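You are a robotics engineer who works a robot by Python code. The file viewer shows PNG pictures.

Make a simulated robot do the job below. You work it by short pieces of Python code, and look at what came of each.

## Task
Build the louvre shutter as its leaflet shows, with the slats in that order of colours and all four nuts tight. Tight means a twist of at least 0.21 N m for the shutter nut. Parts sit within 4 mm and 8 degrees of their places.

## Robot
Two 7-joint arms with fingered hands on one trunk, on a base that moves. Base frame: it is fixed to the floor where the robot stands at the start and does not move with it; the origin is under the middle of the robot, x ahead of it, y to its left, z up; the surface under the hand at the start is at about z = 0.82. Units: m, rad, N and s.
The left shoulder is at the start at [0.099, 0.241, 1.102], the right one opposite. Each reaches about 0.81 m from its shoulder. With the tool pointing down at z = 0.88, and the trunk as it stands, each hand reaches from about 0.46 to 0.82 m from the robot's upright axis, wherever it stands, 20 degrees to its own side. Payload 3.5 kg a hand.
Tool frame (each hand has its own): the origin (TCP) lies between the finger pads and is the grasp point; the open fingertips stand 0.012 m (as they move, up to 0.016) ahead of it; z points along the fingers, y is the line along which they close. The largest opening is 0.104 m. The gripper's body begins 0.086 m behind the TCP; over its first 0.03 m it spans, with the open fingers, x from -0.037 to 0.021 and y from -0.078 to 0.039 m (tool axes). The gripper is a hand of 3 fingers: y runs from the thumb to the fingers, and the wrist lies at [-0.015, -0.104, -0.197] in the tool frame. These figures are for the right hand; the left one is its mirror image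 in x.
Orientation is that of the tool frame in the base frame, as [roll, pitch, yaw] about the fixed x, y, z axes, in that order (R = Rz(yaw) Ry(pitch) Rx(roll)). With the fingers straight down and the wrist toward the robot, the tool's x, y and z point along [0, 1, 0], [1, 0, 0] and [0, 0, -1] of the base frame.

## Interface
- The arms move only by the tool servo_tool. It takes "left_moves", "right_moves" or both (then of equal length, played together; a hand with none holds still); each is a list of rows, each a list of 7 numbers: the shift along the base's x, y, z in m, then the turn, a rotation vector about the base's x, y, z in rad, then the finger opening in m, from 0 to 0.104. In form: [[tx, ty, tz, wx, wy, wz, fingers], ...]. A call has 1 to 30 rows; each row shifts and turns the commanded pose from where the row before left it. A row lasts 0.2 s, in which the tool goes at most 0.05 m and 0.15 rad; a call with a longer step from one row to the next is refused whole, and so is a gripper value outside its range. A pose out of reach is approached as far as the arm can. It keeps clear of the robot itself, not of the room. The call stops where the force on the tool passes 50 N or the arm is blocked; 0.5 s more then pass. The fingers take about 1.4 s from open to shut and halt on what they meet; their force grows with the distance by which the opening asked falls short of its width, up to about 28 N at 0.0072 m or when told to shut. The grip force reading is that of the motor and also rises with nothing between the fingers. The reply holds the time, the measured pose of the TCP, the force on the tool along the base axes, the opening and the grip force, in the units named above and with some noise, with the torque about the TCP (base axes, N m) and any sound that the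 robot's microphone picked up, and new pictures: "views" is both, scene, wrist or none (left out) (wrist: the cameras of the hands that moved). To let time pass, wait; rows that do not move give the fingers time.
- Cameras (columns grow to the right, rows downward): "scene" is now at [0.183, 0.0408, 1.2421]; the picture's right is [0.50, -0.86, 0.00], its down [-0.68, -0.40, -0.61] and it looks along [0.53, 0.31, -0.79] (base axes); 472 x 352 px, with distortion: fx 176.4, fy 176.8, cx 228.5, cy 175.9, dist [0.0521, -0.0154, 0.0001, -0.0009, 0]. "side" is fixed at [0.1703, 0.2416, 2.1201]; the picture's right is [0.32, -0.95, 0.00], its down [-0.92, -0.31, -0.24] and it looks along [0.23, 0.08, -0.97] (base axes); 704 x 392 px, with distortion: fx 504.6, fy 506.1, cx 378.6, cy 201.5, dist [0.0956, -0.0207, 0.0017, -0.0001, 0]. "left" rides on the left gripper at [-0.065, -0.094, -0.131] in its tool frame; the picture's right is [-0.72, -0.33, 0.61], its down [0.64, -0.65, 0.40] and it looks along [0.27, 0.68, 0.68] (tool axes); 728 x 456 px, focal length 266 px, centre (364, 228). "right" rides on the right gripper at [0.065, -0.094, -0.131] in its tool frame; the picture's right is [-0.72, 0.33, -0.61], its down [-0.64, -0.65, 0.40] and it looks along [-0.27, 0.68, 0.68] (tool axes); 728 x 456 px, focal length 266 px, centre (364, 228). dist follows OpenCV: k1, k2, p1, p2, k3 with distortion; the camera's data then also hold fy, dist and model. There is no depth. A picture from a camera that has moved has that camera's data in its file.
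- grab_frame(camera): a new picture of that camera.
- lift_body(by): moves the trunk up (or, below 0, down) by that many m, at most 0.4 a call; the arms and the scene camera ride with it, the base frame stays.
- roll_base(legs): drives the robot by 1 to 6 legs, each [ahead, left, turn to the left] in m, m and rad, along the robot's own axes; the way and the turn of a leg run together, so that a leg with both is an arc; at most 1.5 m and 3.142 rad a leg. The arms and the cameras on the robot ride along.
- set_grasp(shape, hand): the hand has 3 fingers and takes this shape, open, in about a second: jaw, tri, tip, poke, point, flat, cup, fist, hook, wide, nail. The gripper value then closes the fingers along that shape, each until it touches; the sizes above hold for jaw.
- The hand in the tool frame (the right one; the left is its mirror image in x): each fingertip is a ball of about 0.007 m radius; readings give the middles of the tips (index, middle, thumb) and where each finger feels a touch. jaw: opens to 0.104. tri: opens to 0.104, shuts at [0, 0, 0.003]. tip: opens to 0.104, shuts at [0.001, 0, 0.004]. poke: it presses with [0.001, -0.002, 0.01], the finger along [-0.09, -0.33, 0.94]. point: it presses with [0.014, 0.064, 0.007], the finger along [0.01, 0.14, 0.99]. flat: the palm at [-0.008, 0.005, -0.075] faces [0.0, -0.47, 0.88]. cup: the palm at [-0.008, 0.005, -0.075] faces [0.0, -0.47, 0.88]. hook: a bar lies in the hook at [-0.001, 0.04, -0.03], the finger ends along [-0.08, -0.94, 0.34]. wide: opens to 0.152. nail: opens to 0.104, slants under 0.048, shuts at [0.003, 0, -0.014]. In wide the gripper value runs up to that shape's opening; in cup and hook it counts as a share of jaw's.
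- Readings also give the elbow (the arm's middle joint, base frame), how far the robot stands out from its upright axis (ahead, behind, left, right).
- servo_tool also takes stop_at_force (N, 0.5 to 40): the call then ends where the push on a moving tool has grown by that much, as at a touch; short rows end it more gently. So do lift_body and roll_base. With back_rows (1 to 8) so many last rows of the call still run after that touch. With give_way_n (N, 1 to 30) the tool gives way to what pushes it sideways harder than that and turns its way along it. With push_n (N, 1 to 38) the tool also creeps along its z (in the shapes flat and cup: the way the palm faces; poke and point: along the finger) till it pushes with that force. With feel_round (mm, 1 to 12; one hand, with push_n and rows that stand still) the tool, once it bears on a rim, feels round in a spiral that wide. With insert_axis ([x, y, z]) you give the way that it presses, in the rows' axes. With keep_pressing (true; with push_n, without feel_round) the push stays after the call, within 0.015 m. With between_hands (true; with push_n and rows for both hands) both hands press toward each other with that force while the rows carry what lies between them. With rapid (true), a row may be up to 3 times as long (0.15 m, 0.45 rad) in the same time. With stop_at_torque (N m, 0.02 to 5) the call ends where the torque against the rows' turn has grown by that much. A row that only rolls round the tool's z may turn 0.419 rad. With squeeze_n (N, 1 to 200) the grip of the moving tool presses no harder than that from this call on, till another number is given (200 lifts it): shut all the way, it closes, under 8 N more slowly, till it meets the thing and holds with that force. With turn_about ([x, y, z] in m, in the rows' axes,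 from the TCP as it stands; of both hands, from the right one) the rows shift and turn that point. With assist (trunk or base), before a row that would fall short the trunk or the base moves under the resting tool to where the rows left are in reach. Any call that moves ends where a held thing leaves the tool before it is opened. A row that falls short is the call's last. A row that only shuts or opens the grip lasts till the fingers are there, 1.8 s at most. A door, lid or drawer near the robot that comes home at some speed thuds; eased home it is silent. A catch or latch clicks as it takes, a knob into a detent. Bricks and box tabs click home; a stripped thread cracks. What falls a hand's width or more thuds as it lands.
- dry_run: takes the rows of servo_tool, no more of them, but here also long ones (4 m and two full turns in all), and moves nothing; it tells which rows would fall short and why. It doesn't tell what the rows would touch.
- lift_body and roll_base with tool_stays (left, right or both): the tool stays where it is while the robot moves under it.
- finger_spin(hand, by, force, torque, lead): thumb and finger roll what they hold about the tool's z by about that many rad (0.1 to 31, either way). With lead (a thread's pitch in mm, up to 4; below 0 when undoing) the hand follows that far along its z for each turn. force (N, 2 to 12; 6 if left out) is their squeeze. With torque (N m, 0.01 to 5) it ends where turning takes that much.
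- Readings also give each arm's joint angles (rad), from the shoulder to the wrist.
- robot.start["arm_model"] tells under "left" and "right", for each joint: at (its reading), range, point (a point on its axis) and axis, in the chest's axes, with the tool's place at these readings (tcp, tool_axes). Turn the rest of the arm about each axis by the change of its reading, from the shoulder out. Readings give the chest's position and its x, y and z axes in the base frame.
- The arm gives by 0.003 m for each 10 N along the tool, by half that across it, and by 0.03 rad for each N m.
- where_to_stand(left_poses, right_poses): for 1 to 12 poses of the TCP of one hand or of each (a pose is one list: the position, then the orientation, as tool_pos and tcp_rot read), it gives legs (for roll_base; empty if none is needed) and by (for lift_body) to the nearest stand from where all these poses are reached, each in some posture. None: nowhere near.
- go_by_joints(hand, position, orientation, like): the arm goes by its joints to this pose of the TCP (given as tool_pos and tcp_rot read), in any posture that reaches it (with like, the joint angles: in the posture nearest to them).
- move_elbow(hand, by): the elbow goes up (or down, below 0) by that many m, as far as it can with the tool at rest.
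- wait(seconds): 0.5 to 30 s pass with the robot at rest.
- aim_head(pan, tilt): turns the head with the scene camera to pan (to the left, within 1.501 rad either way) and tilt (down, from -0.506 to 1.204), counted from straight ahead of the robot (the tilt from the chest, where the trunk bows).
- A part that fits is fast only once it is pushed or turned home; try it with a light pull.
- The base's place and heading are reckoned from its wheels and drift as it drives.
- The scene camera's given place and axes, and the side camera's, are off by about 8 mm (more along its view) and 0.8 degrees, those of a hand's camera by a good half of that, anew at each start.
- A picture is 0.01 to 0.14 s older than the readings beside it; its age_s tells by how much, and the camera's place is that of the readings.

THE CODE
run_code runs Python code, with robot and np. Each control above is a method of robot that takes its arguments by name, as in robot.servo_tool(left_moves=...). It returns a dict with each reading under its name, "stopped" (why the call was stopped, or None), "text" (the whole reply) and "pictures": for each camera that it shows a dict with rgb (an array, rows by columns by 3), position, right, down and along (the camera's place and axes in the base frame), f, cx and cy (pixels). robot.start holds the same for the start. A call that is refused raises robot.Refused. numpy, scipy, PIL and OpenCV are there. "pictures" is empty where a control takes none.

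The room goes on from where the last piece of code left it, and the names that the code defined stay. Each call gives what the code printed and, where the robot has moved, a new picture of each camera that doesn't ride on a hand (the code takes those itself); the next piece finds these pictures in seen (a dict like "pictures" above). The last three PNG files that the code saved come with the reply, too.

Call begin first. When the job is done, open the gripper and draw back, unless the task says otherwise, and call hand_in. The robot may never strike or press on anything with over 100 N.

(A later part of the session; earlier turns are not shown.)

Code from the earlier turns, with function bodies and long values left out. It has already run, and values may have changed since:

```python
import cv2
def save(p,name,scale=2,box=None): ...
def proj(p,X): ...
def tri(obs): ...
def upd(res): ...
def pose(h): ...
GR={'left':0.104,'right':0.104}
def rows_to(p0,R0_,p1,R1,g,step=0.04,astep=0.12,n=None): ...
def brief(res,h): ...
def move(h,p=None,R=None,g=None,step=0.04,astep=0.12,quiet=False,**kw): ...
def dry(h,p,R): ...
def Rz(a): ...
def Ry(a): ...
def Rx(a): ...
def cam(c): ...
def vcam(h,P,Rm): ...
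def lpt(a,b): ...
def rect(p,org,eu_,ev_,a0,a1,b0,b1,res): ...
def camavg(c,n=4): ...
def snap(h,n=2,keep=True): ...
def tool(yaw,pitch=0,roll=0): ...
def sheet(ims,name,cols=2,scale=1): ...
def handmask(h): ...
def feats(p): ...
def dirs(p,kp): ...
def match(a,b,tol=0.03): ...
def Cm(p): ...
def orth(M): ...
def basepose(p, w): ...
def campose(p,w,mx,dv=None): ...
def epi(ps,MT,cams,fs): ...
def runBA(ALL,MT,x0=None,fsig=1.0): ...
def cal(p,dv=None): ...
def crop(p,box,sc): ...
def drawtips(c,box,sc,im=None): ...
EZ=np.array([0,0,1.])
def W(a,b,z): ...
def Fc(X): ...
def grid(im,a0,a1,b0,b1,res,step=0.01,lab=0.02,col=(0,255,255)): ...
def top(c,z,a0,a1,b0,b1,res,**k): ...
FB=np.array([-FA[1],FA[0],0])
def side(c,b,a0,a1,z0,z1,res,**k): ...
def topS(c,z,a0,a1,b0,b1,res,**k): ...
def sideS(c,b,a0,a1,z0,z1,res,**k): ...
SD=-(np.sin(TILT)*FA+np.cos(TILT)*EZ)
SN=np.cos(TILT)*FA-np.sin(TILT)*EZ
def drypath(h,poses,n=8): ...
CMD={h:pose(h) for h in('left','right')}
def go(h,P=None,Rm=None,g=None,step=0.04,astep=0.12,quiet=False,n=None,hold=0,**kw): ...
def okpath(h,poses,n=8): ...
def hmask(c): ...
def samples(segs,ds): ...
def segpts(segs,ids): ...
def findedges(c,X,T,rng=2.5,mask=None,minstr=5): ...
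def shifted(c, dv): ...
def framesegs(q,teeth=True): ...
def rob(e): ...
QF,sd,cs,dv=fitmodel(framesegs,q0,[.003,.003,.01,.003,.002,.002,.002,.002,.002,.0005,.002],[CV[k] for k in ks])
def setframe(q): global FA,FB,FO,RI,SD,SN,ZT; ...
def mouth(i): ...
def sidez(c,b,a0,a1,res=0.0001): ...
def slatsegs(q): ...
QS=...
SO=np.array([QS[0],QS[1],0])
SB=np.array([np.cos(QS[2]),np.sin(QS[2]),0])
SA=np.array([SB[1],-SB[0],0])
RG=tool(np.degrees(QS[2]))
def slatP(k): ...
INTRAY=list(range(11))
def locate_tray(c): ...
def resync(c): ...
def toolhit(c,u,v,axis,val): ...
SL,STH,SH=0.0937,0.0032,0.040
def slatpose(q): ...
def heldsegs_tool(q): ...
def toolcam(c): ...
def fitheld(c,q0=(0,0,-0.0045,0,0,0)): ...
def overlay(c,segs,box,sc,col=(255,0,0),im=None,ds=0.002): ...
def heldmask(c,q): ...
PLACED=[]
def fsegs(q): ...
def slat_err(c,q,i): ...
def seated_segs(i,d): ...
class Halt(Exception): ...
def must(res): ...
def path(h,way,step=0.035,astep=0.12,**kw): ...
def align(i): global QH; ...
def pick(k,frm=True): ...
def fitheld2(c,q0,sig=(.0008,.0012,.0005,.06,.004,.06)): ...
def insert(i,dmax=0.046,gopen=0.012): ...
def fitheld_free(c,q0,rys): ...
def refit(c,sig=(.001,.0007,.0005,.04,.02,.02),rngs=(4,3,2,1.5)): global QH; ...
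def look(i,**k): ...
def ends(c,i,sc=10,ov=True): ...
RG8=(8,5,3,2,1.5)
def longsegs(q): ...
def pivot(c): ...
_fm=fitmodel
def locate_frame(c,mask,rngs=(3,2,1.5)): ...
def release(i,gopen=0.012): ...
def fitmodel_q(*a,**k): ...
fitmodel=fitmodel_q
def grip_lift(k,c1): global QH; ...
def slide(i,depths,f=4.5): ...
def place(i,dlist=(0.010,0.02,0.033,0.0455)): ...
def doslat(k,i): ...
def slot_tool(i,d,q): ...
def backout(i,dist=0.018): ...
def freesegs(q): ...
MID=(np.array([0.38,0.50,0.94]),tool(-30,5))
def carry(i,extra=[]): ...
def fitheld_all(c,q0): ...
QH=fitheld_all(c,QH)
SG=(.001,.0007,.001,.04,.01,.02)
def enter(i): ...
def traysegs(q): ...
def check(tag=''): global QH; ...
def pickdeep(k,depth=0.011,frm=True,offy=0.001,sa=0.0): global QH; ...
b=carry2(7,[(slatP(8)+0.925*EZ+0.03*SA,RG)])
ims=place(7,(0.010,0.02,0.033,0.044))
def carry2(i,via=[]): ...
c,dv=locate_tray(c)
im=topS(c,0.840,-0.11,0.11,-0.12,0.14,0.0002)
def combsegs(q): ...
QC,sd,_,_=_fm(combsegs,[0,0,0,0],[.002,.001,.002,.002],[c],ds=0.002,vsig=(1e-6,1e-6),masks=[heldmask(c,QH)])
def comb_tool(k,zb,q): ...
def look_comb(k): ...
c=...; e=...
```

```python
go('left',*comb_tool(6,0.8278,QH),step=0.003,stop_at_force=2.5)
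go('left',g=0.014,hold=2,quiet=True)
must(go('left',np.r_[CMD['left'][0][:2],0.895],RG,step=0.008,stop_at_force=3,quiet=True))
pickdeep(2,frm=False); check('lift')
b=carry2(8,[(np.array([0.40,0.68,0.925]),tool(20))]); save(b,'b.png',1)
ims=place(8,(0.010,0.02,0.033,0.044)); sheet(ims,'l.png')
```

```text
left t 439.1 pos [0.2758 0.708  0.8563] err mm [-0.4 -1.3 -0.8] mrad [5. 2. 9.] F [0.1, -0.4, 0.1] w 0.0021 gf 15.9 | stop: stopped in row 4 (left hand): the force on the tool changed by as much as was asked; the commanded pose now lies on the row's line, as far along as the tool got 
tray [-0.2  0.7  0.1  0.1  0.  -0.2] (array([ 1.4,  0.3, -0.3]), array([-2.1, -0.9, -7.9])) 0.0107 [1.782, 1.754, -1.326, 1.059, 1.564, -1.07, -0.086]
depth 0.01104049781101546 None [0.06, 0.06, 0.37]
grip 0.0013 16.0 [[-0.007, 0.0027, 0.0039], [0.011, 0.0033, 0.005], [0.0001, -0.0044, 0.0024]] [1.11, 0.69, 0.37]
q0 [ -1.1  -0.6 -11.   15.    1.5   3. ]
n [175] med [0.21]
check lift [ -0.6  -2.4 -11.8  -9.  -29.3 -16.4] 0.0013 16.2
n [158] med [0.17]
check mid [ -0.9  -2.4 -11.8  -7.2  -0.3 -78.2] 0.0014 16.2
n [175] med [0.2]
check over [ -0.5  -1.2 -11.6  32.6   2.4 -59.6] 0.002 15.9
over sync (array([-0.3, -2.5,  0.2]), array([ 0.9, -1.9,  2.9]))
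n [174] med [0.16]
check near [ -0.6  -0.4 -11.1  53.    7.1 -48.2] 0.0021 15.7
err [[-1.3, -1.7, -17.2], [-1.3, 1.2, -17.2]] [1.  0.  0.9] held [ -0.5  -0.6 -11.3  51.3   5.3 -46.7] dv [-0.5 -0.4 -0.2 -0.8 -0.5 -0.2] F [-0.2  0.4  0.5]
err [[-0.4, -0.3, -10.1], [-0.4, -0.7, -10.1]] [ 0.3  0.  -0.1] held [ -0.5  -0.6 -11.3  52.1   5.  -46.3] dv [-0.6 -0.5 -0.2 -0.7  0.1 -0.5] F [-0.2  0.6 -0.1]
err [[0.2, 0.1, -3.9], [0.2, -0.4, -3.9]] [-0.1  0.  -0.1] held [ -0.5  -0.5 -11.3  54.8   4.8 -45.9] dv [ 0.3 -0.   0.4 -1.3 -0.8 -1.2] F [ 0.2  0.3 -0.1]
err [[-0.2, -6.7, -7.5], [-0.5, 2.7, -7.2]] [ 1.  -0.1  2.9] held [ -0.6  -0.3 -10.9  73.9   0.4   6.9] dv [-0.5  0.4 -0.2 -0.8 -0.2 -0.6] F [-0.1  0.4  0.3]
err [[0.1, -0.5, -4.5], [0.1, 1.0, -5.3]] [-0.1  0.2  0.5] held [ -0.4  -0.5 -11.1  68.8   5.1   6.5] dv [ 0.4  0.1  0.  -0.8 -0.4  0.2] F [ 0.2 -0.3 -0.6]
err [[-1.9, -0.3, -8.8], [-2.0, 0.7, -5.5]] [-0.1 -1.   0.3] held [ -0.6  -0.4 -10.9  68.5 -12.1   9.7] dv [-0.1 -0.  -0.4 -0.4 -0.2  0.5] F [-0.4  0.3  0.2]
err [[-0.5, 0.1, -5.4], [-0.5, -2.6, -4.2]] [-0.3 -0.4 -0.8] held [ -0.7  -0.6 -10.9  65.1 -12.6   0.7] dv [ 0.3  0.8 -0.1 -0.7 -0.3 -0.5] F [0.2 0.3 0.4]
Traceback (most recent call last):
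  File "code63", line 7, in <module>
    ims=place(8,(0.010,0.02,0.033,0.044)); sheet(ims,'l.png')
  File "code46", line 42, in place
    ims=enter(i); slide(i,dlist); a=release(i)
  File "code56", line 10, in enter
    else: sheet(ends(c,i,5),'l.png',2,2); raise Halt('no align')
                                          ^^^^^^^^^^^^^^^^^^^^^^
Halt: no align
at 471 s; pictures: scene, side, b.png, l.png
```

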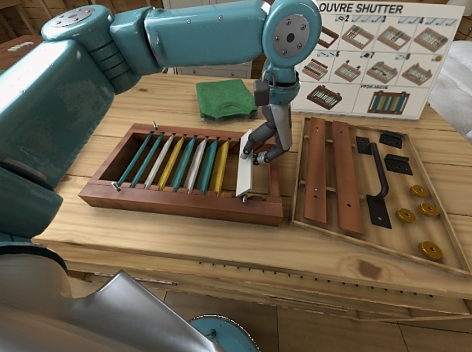

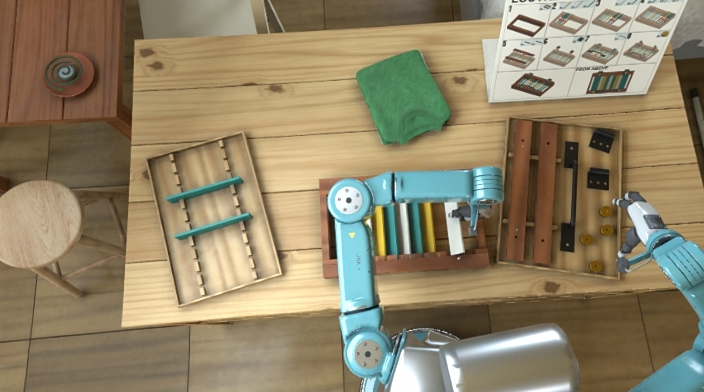

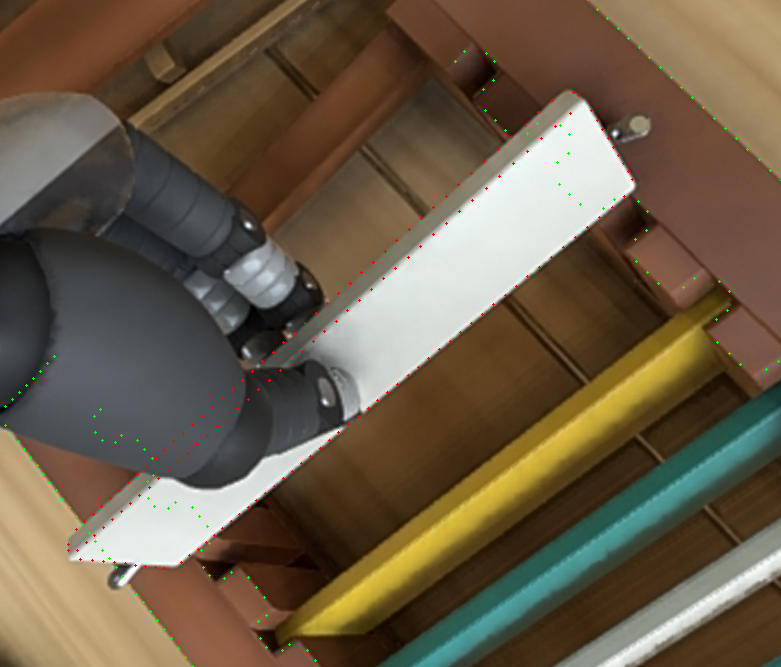

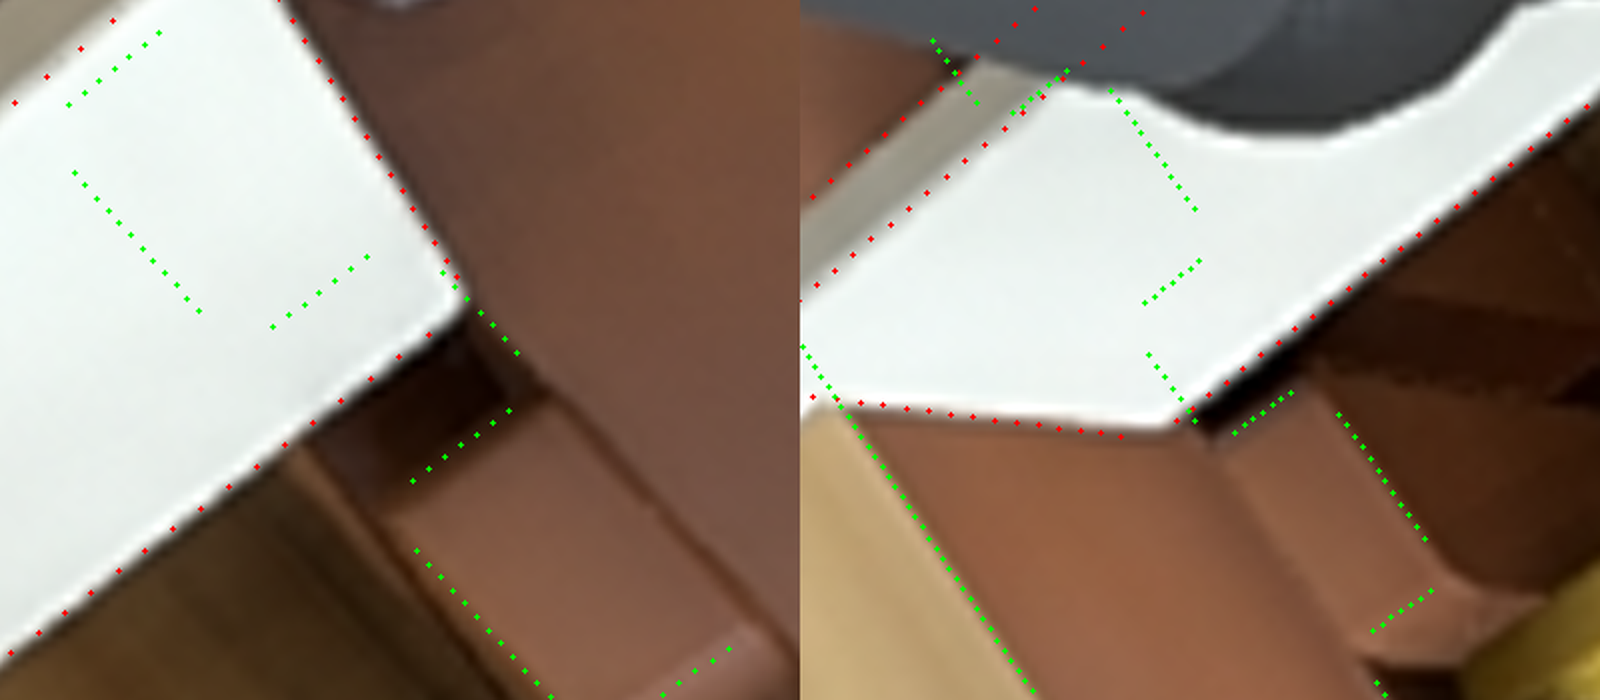

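```python
ims=place(8,(0.010,0.02,0.033,0.044)); sheet(ims,'l.png')
```

```text
err [[-0.5, 0.1, -9.1], [-0.5, 0.0, -9.8]] [ 0.2  0.2 -0. ] held [ -0.6  -0.7 -11.1  63.8 -13.    1. ] dv [ 0.3  1.  -1.  -0.7 -0.3 -0.3] F [0.  0.1 0.5]
err [[-0.4, -1.8, -3.2], [-0.4, 1.0, -5.2]] [-0.1  0.6  0.9] held [ -1.3  -1.  -11.1  68.   -1.7  12.2] dv [-0.7  0.7 -0.5 -0.8 -0.3  0.4] F [-0.3  0.4 -0.2]
err [[-1.8, 1.1, -8.1], [-1.9, -1.6, -7.3]] [ 0.6 -0.2 -0.8] held [ -1.9  -0.8 -11.   75.8  -6.3  -6.8] dv [-0.4 -0.4 -0.1 -0.7 -0.3  0.1] F [-0.1 -0.1  0.2]
err [[-0.1, 0.8, -5.1], [-0.1, -0.9, -5.6]] [ 0.2  0.2 -0.5] held [ -1.9  -0.7 -10.9  77.9  -5.5  -7.4] dv [-0.   0.1  0.7 -0.5 -0.2  0.2] F [ 0.1  0.1 -0.3]
err [[0.6, 0.6, 2.2], [0.6, -1.5, 2.5]] [-0.3 -0.1 -0.6] held [ -1.   -0.9 -11.   70.5  -7.5 -22.7] dv [-0.4 -0.3  0.3 -0.6 -0.3  0.3] F [0.  0.4 0.4]
0.01 err [[-0.6, -0.3, 9.5], [-0.6, -0.1, 10.1]] pivot [-2.8 -0.1] F [ 0.1 -0.2  0.4] dv [ 0.3  0.3 -0.7]
0.02 err [[-0.5, -0.9, 19.8], [-0.5, -0.7, 20.4]] pivot [-45.9   0. ] F [ 3.5  0.3 -0.7] dv [-0.3  0.3 -1.1]
Traceback (most recent call last):
  File "code64", line 2, in <module>
    ims=place(8,(0.010,0.02,0.033,0.044)); sheet(ims,'l.png')
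  File "code46", line 42, in place
    ims=enter(i); slide(i,dlist); a=release(i)
                  ~~~~~^^^^^^^^^
  File "code46", line 23, in slide
    if abs(pv[0])>0.035: save(crop(c,(210,130,600,420),4),'l.png',1); raise Halt('pivot')
                                                                      ^^^^^^^^^^^^^^^^^^^
Halt: pivot
at 480 s; pictures: scene, side, l.png
```

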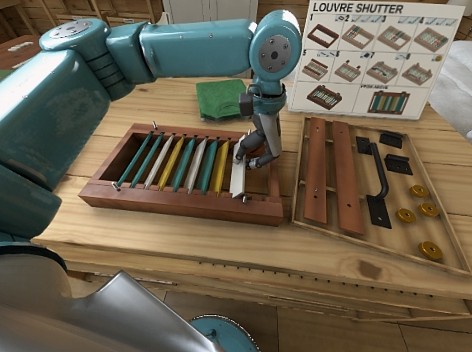

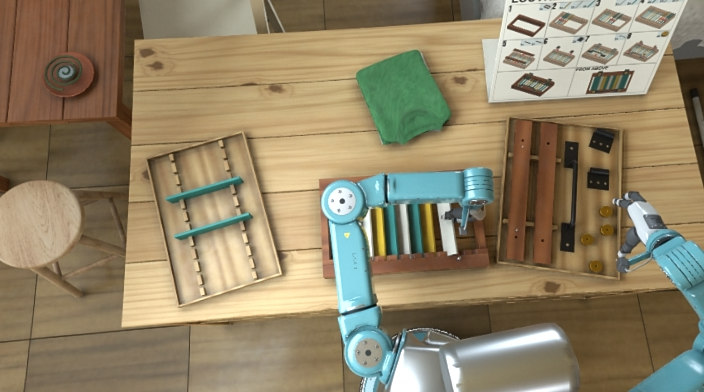

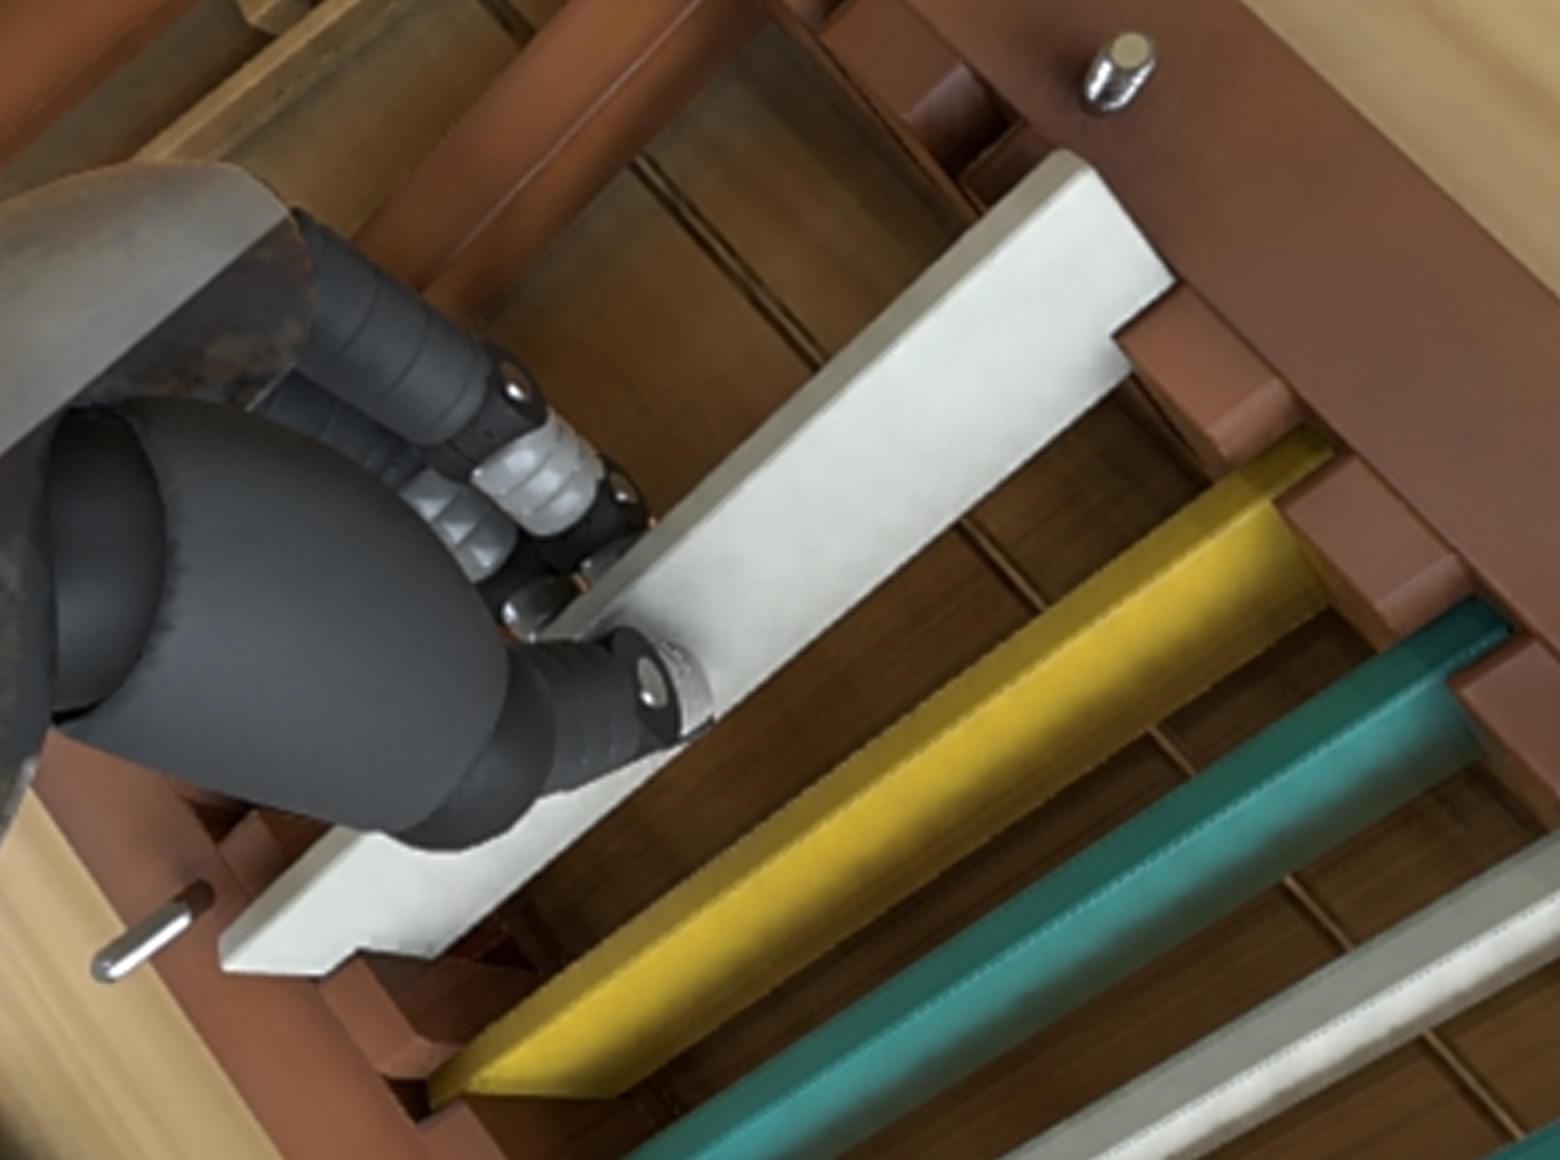

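```python
XB_=0.0002
c,er=look(8,rngs=RG8,sig=(.001,.0007,.001,.02,.04,.01)); c,er=look(8,rngs=RG8,sig=(.001,.0007,.001,.02,.04,.01))
go('left',*slot_tool(8,0.017,QH),n=4,stop_at_force=4,quiet=True)
c,er=look(8,rngs=RG8,sig=(.001,.0007,.001,.02,.02,.01))
save(overlay(toolcam(c),heldsegs_tool(QH),(230,130,570,420),4,ds=0.004),'l.png',1)
```

```text
err [[-0.9, -0.2, 16.3], [-1.0, -1.3, 23.4]] [-0.2 -2.2 -0.3] held [  0.   -1.2 -11.2  62.7 -41.9 -30.8] dv [-0.2  0.3 -1.1 -1.1  0.6  0.6] F [ 3.8  0.3 -0.8]
err [[-0.9, -0.3, 16.2], [-1.0, -1.4, 23.3]] [-0.3 -2.2 -0.3] held [  0.   -1.2 -11.3  62.4 -42.  -30.9] dv [-0.3  0.3 -1.1 -1.1  0.6  0.6] F [ 3.5  0.4 -0.6]
err [[-0.2, -0.6, 18.4], [-0.3, -1.1, 17.0]] [ 1.8  0.4 -0.1] held [ -0.4  -1.2 -11.4  93.7 -34.1 -29.9] dv [ 0.5 -0.1 -0.6 -1.   0.7 -0.2] F [-0.2 -1.3  0.4]
at 483 s; pictures: scene, side, l.png
```

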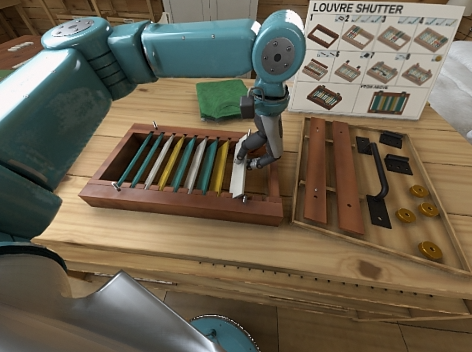

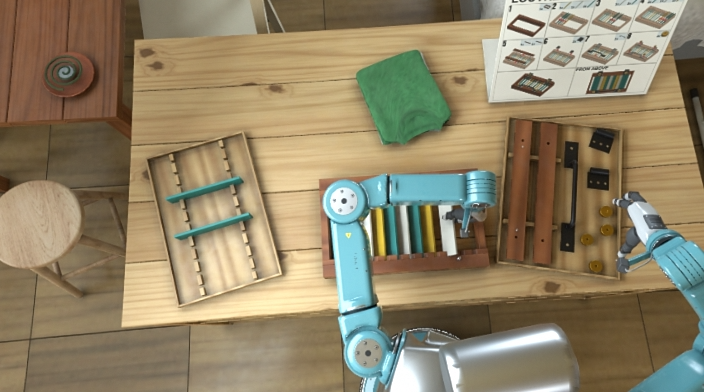

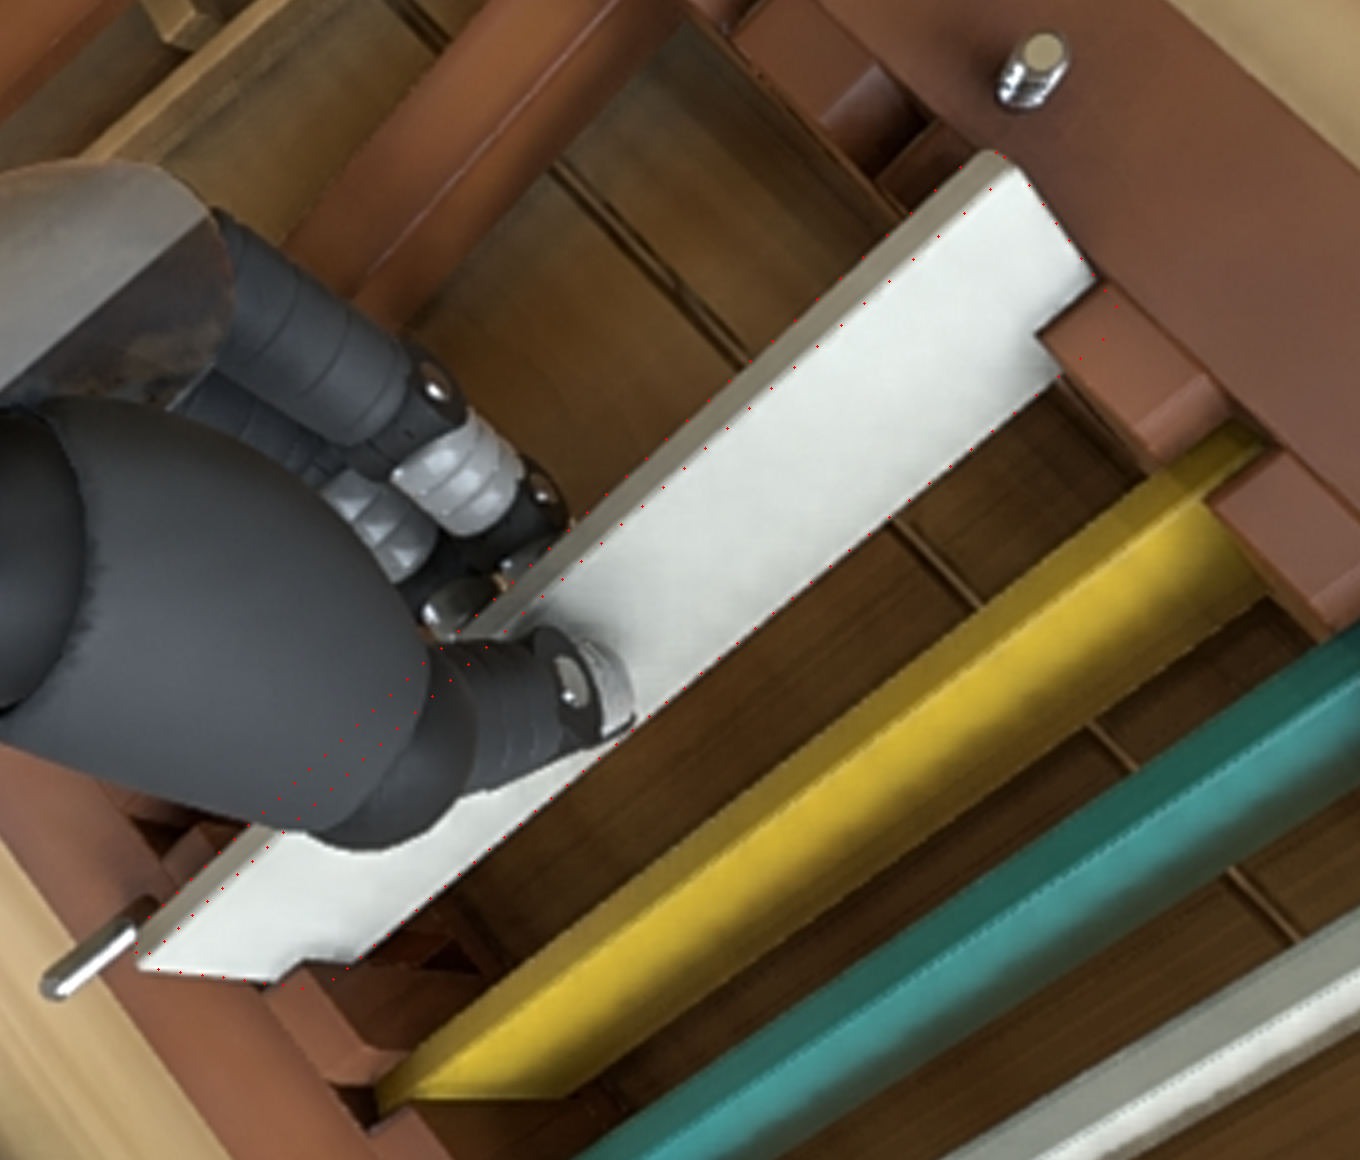

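```python
XB_=-0.0001
c=slide(8,(0.021,))
res=go('left',g=0.011,hold=4); print(res['text'].split('\n')[-2:])
c=cal(snap('left',keep=False)); c,dv=locate_frame(c,hmask(c)); resync(c)
def seated_all(i,d=0.0457):
    T=mouth(i)+(d-SH)*SD
    return [(T+s*STH*SN-0.083*FB,T+s*STH*SN+0.083*FB) for s in(-1,1)]
save(overlay(c,seated_all(8)+seated_all(7),(230,130,570,420),4,ds=0.004),'l.png',1)
```

```text
0.021 err [[-0.0, -0.2, 19.9], [-0.0, 0.4, 19.9]] pivot [16.5 -0.7] F [-0.3 -2.2 -0.7] dv [ 1.1 -0.2 -1. ]
left t 486.5 pos [0.4816 0.1554 0.8709] err mm [ 1.   0.8 -1.5] mrad [-1. -2. -2.] F [-0.08, 0.26, 0.49] w 0.01 gf 0.1 | stop: None 
['chest axes: [[0.9542, 0.0, -0.2991], [0.0, 1.0, 0.0], [0.2991, 0.0, 0.9542]]', 'head pan, tilt: [0.525, 0.911]']
at 487 s; pictures: scene, side, l.png
```

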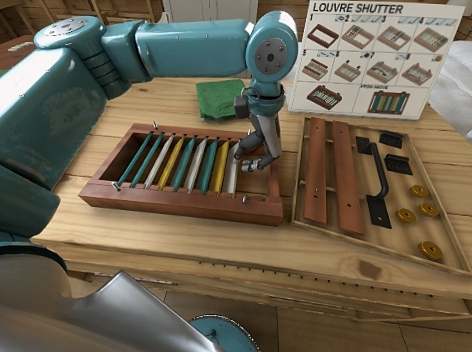

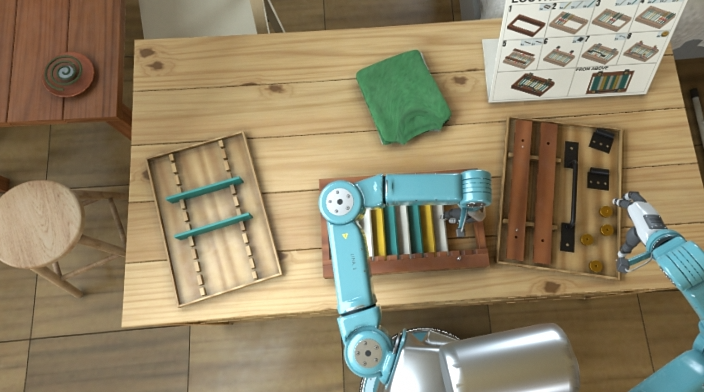

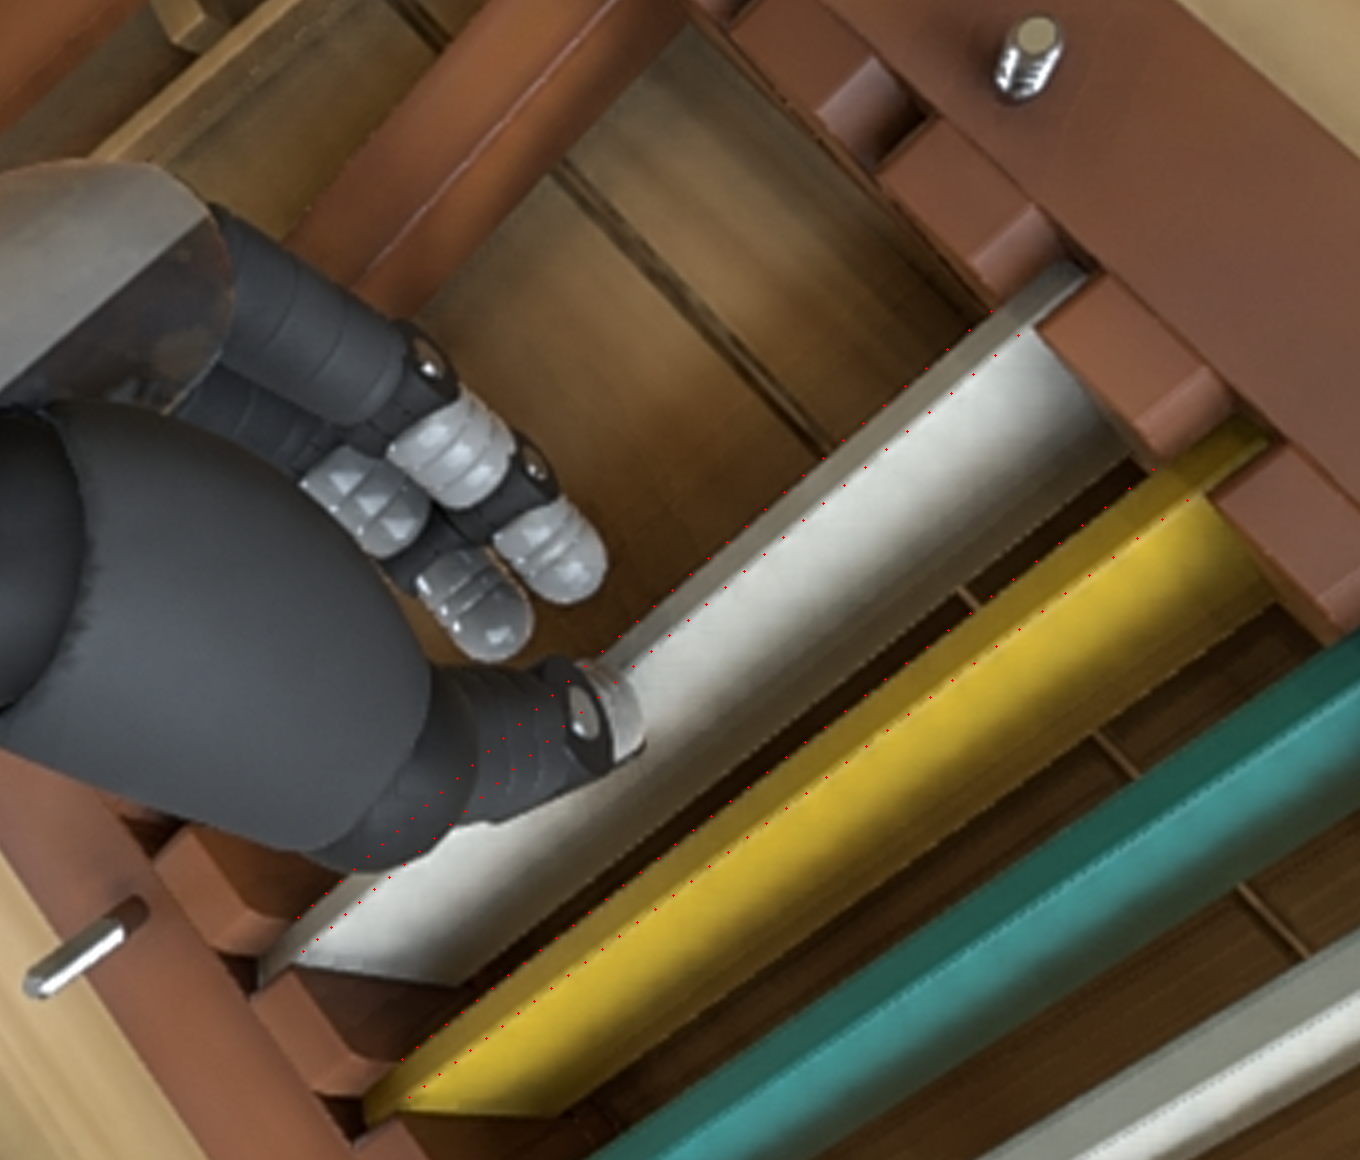

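```python
must(go('left',CMD['left'][0]-0.015*SD,step=0.008,quiet=True)); PLACED.append(8)
XB_=-0.0003
print(INTRAY)
pickdeep(3,depth=0.010,offy=0.0); check('lift')
b=carry2(9,[(np.array([0.40,0.68,0.925]),tool(20))]); save(b,'b.png',1)
def finish(i,dl):
    ims=enter(i); slide(i,dl)
    must(go('left',g=0.011,hold=4,quiet=True))
    must(go('left',CMD['left'][0]-0.015*SD+0.003*EZ,step=0.008,stop_at_force=3,quiet=True)); PLACED.append(i)
    c=cal(snap('left',keep=False)); c,dv=locate_frame(c,hmask(c)); resync(c); print(dv*1000)
    save(overlay(c,seated_all(i)+seated_all(i-1),(230,130,570,420),4,ds=0.004),'l.png',1)
finish(9,(0.010,0.019))
```

```text
[3]
tray [-0.3  0.  -0.2 -0.   0.   0. ] (array([-0.9, -1.2, -0.2]), array([3.1, 6.2, 2.2])) 0.0111 [1.929, 1.887, -1.452, 1.279, 1.485, -1.093, 0.016]
depth 0.009253168457550531 None [-0.16, -0.09, 0.2]
grip 0.0024 15.7 [[-0.0049, 0.0041, 0.0022], [0.011, 0.0039, 0.0033], [0.0006, -0.0033, 0.0038]] [-0.2, -0.28, 0.0]
q0 [-2.  -0.6 -9.3 15.   3.1  3. ]
n [175] med [0.12]
check lift [ -1.5  -0.2  -9.4  72.9  -4.8 -11.3] 0.0026 16.0
n [153] med [0.22]
check mid [ -1.4  -1.1  -9.5  56.9 -11.8  38.9] 0.0018 15.7
n [173] med [0.18]
check over [-2.4 -0.6 -9.1 68.3 -1.5 26.9] 0.0019 15.6
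over sync (array([-0.3, -3.7,  1.2]), array([ 1.3, -3.6,  3.1]))
n [171] med [0.16]
check near [-2.3 -0.9 -9.4 64.  -2.7 28.4] 0.0019 16.0
err [[-0.5, -1.5, -19.4], [-0.5, -0.5, -18.5]] [ 0.  -0.3  0.3] held [-2.3 -0.8 -9.3 65.1 -1.7 27.7] dv [-0.1 -0.4 -0.9 -0.3  0.2  0.9] F [0.1 0.3 0.2]
err [[0.1, 0.4, -8.2], [0.1, -0.0, -9.0]] [ 0.1  0.3 -0.1] held [-2.4 -0.7 -9.3 66.5 -0.2 26.7] dv [ 0.7 -0.1 -0.8  0.2 -0.6  0.9] F [0.  0.3 0.1]
err [[-0.4, -1.3, -2.5], [-0.4, -1.9, -3.4]] [ 0.1  0.3 -0.2] held [-2.4 -0.7 -9.2 67.   0.7 26. ] dv [-0.2  0.1  0.2 -0.2  0.   0.6] F [0.2 0.2 0.3]
err [[0.0, -1.0, -8.3], [0.0, -0.4, -7.8]] [ 0.1 -0.2  0.2] held [-2.4 -0.7 -9.2 66.3  0.7 26.2] dv [ 0.4  0.7  0.2 -0.5 -0.  -0.4] F [-0.   0.1  0.2]
err [[-0.5, 1.6, -5.8], [-0.5, 2.0, -5.7]] [ 0.1 -0.   0.1] held [-2.4 -0.7 -9.3 66.9  1.3 25.7] dv [-0.1 -0.4 -0.  -0.2 -1.3  0.1] F [-0.1  0.2 -0.3]
err [[-0.1, -0.4, -7.9], [-0.1, -1.8, -8.0]] [-0.2  0.  -0.4] held [-2.4 -0.7 -9.2 66.6  0.5 26.2] dv [ 1.   0.3 -0.8 -0.5  0.3 -0. ] F [-0.2 -0.3  0.1]
err [[-0.3, -1.1, -3.6], [-0.3, -0.1, -3.5]] [-0.3 -0.   0.3] held [-2.4 -0.7 -9.3 66.6  0.8 25.9] dv [ 0.4  0.4 -0.3 -0.4  0.2  0.3] F [0.2 0.  0.1]
err [[-0.5, 0.1, 1.3], [-0.5, -0.2, 2.9]] [ 0.2 -0.5 -0.1] held [-2.4 -0.8 -9.4 66.   0.1 25.6] dv [-0.2 -0.2 -0.2 -0.5  0.4 -0.8] F [0.1 0.3 0.5]
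0.01 err [[0.6, 0.6, 10.0], [0.6, 0.4, 8.9]] pivot [-0.4 -0.2] F [ 0.2 -0.4  0.3] dv [ 0.7  0.4 -0.2]
0.019 err [[-0.8, -0.8, 18.6], [-0.8, -0.0, 18.9]] pivot [-9.  -0.1] F [ 1.4 -0.1 -0. ] dv [-0.1  0.5 -0.4]
[-0.733   0.1556 -0.4517 -0.4343  0.1043  0.5546]
at 529 s; pictures: scene, side, b.png, l.png
```

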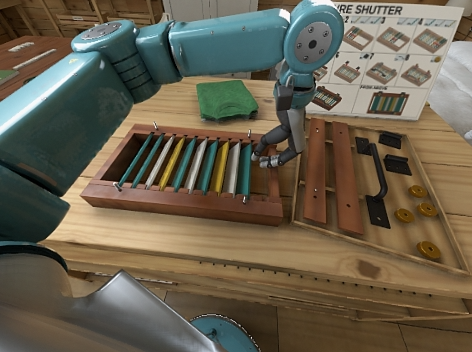

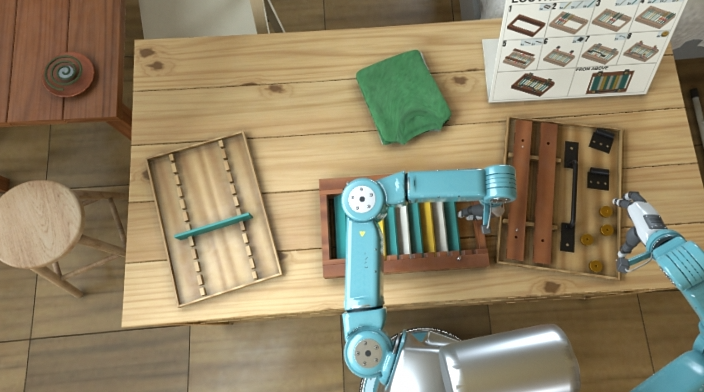

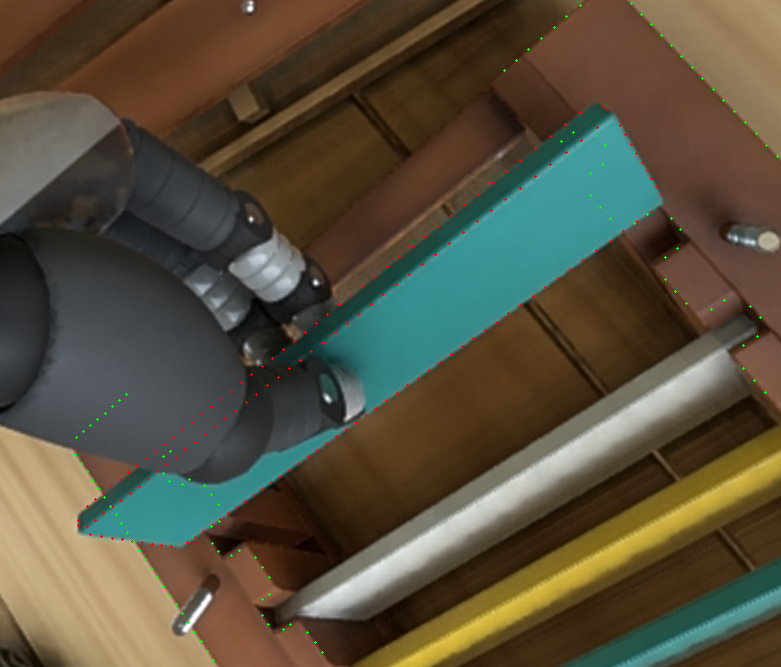

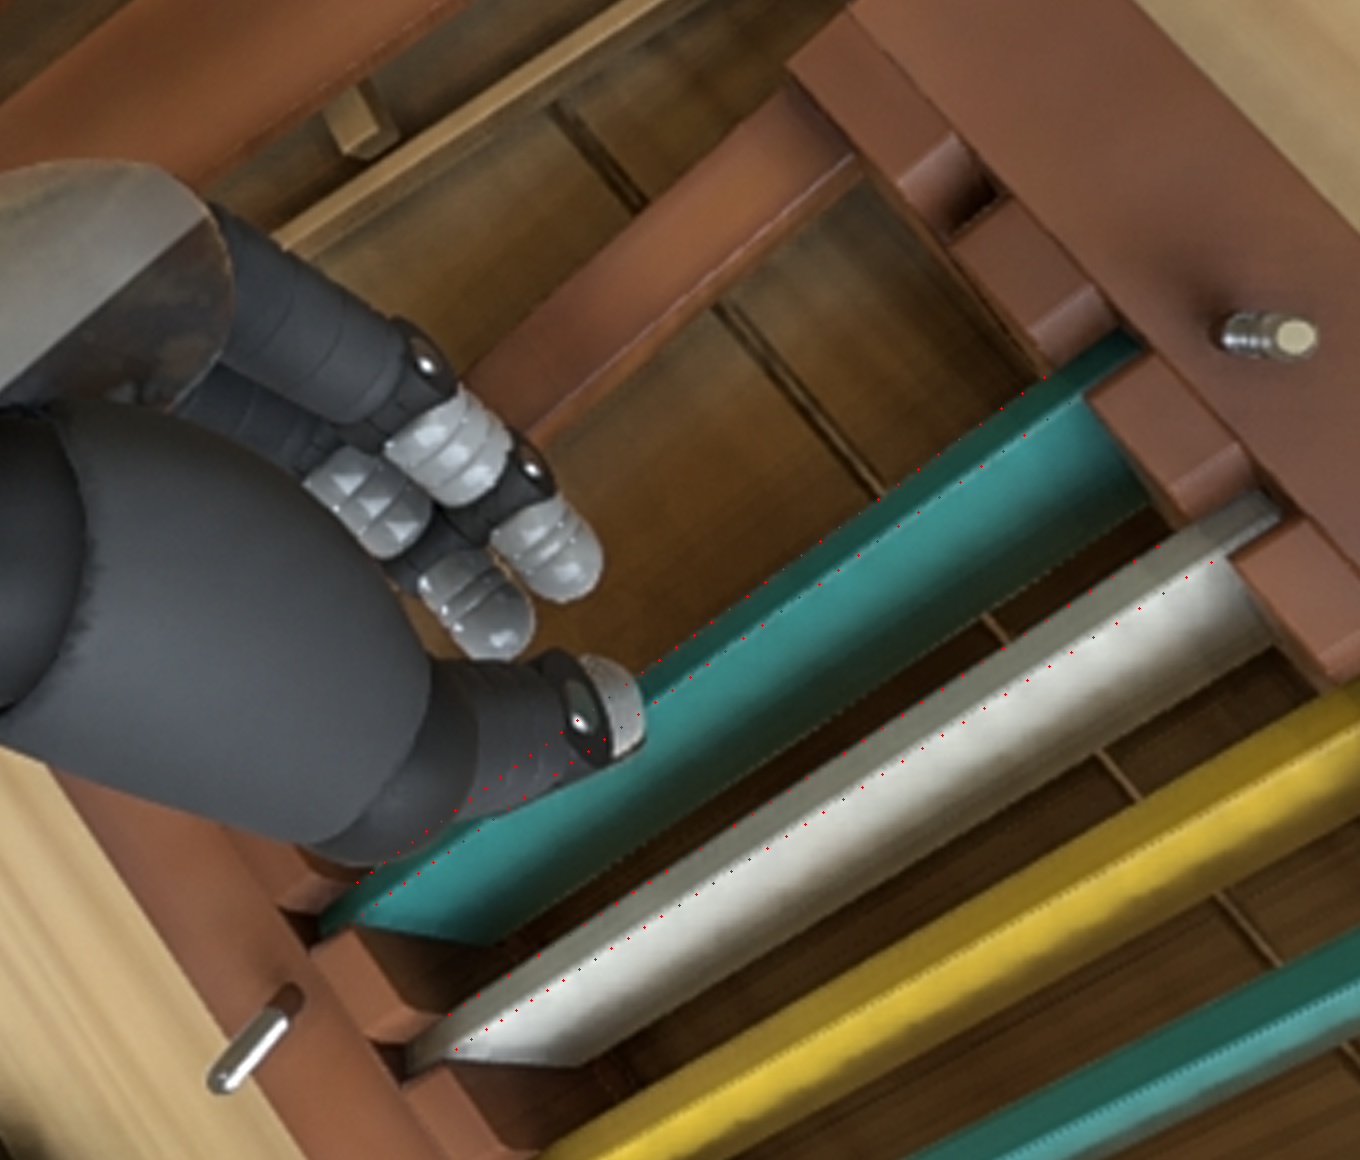

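```python
GR['left']=0.018
path('left',[(np.r_[CMD['left'][0][:2],0.925],CMD['left'][1]),(MID[0]-0.01*EZ,MID[1]),(slatP(6)+0.90*EZ,RG),(slatP(6)+0.886*EZ,RG)])
c=cal(snap('left',keep=False))
c=fitmodel(lambda q:combsegs(QC),[0],[1],[c],ds=0.002,vsig=(0.001,0.0012))[2][0]; print(resync(c))
P_=slatP(6)
best=None
QD,sd,cs,dv=_fm(freesegs,[P_[0]-0.001,P_[1]-0.001,QS[2],QS[3]+0.0005,0],[.003,.003,.02,.0007,.08],[c],ds=0.003,vsig=(1e-6,1e-6),rngs=(8,6,4,2.5,1.5),minstr=8); print(QD,sd,RG.T@(np.r_[QD[:2],0]-P_))
save(overlay(c,freesegs(QD),(260,130,600,420),4,ds=0.004),'l.png',1)
```

```text
(array([-0.6,  0.1,  2.6]), array([ 1.6,  4.2, -1.1]))
n [136] med [0.12]
[0.2756 0.7089 0.6315 0.8686 0.0041] [0.0002 0.0001 0.0018 0.0004 0.0038] [-0.0003 -0.0015  0.    ]
at 537 s; pictures: scene, side, l.png
```

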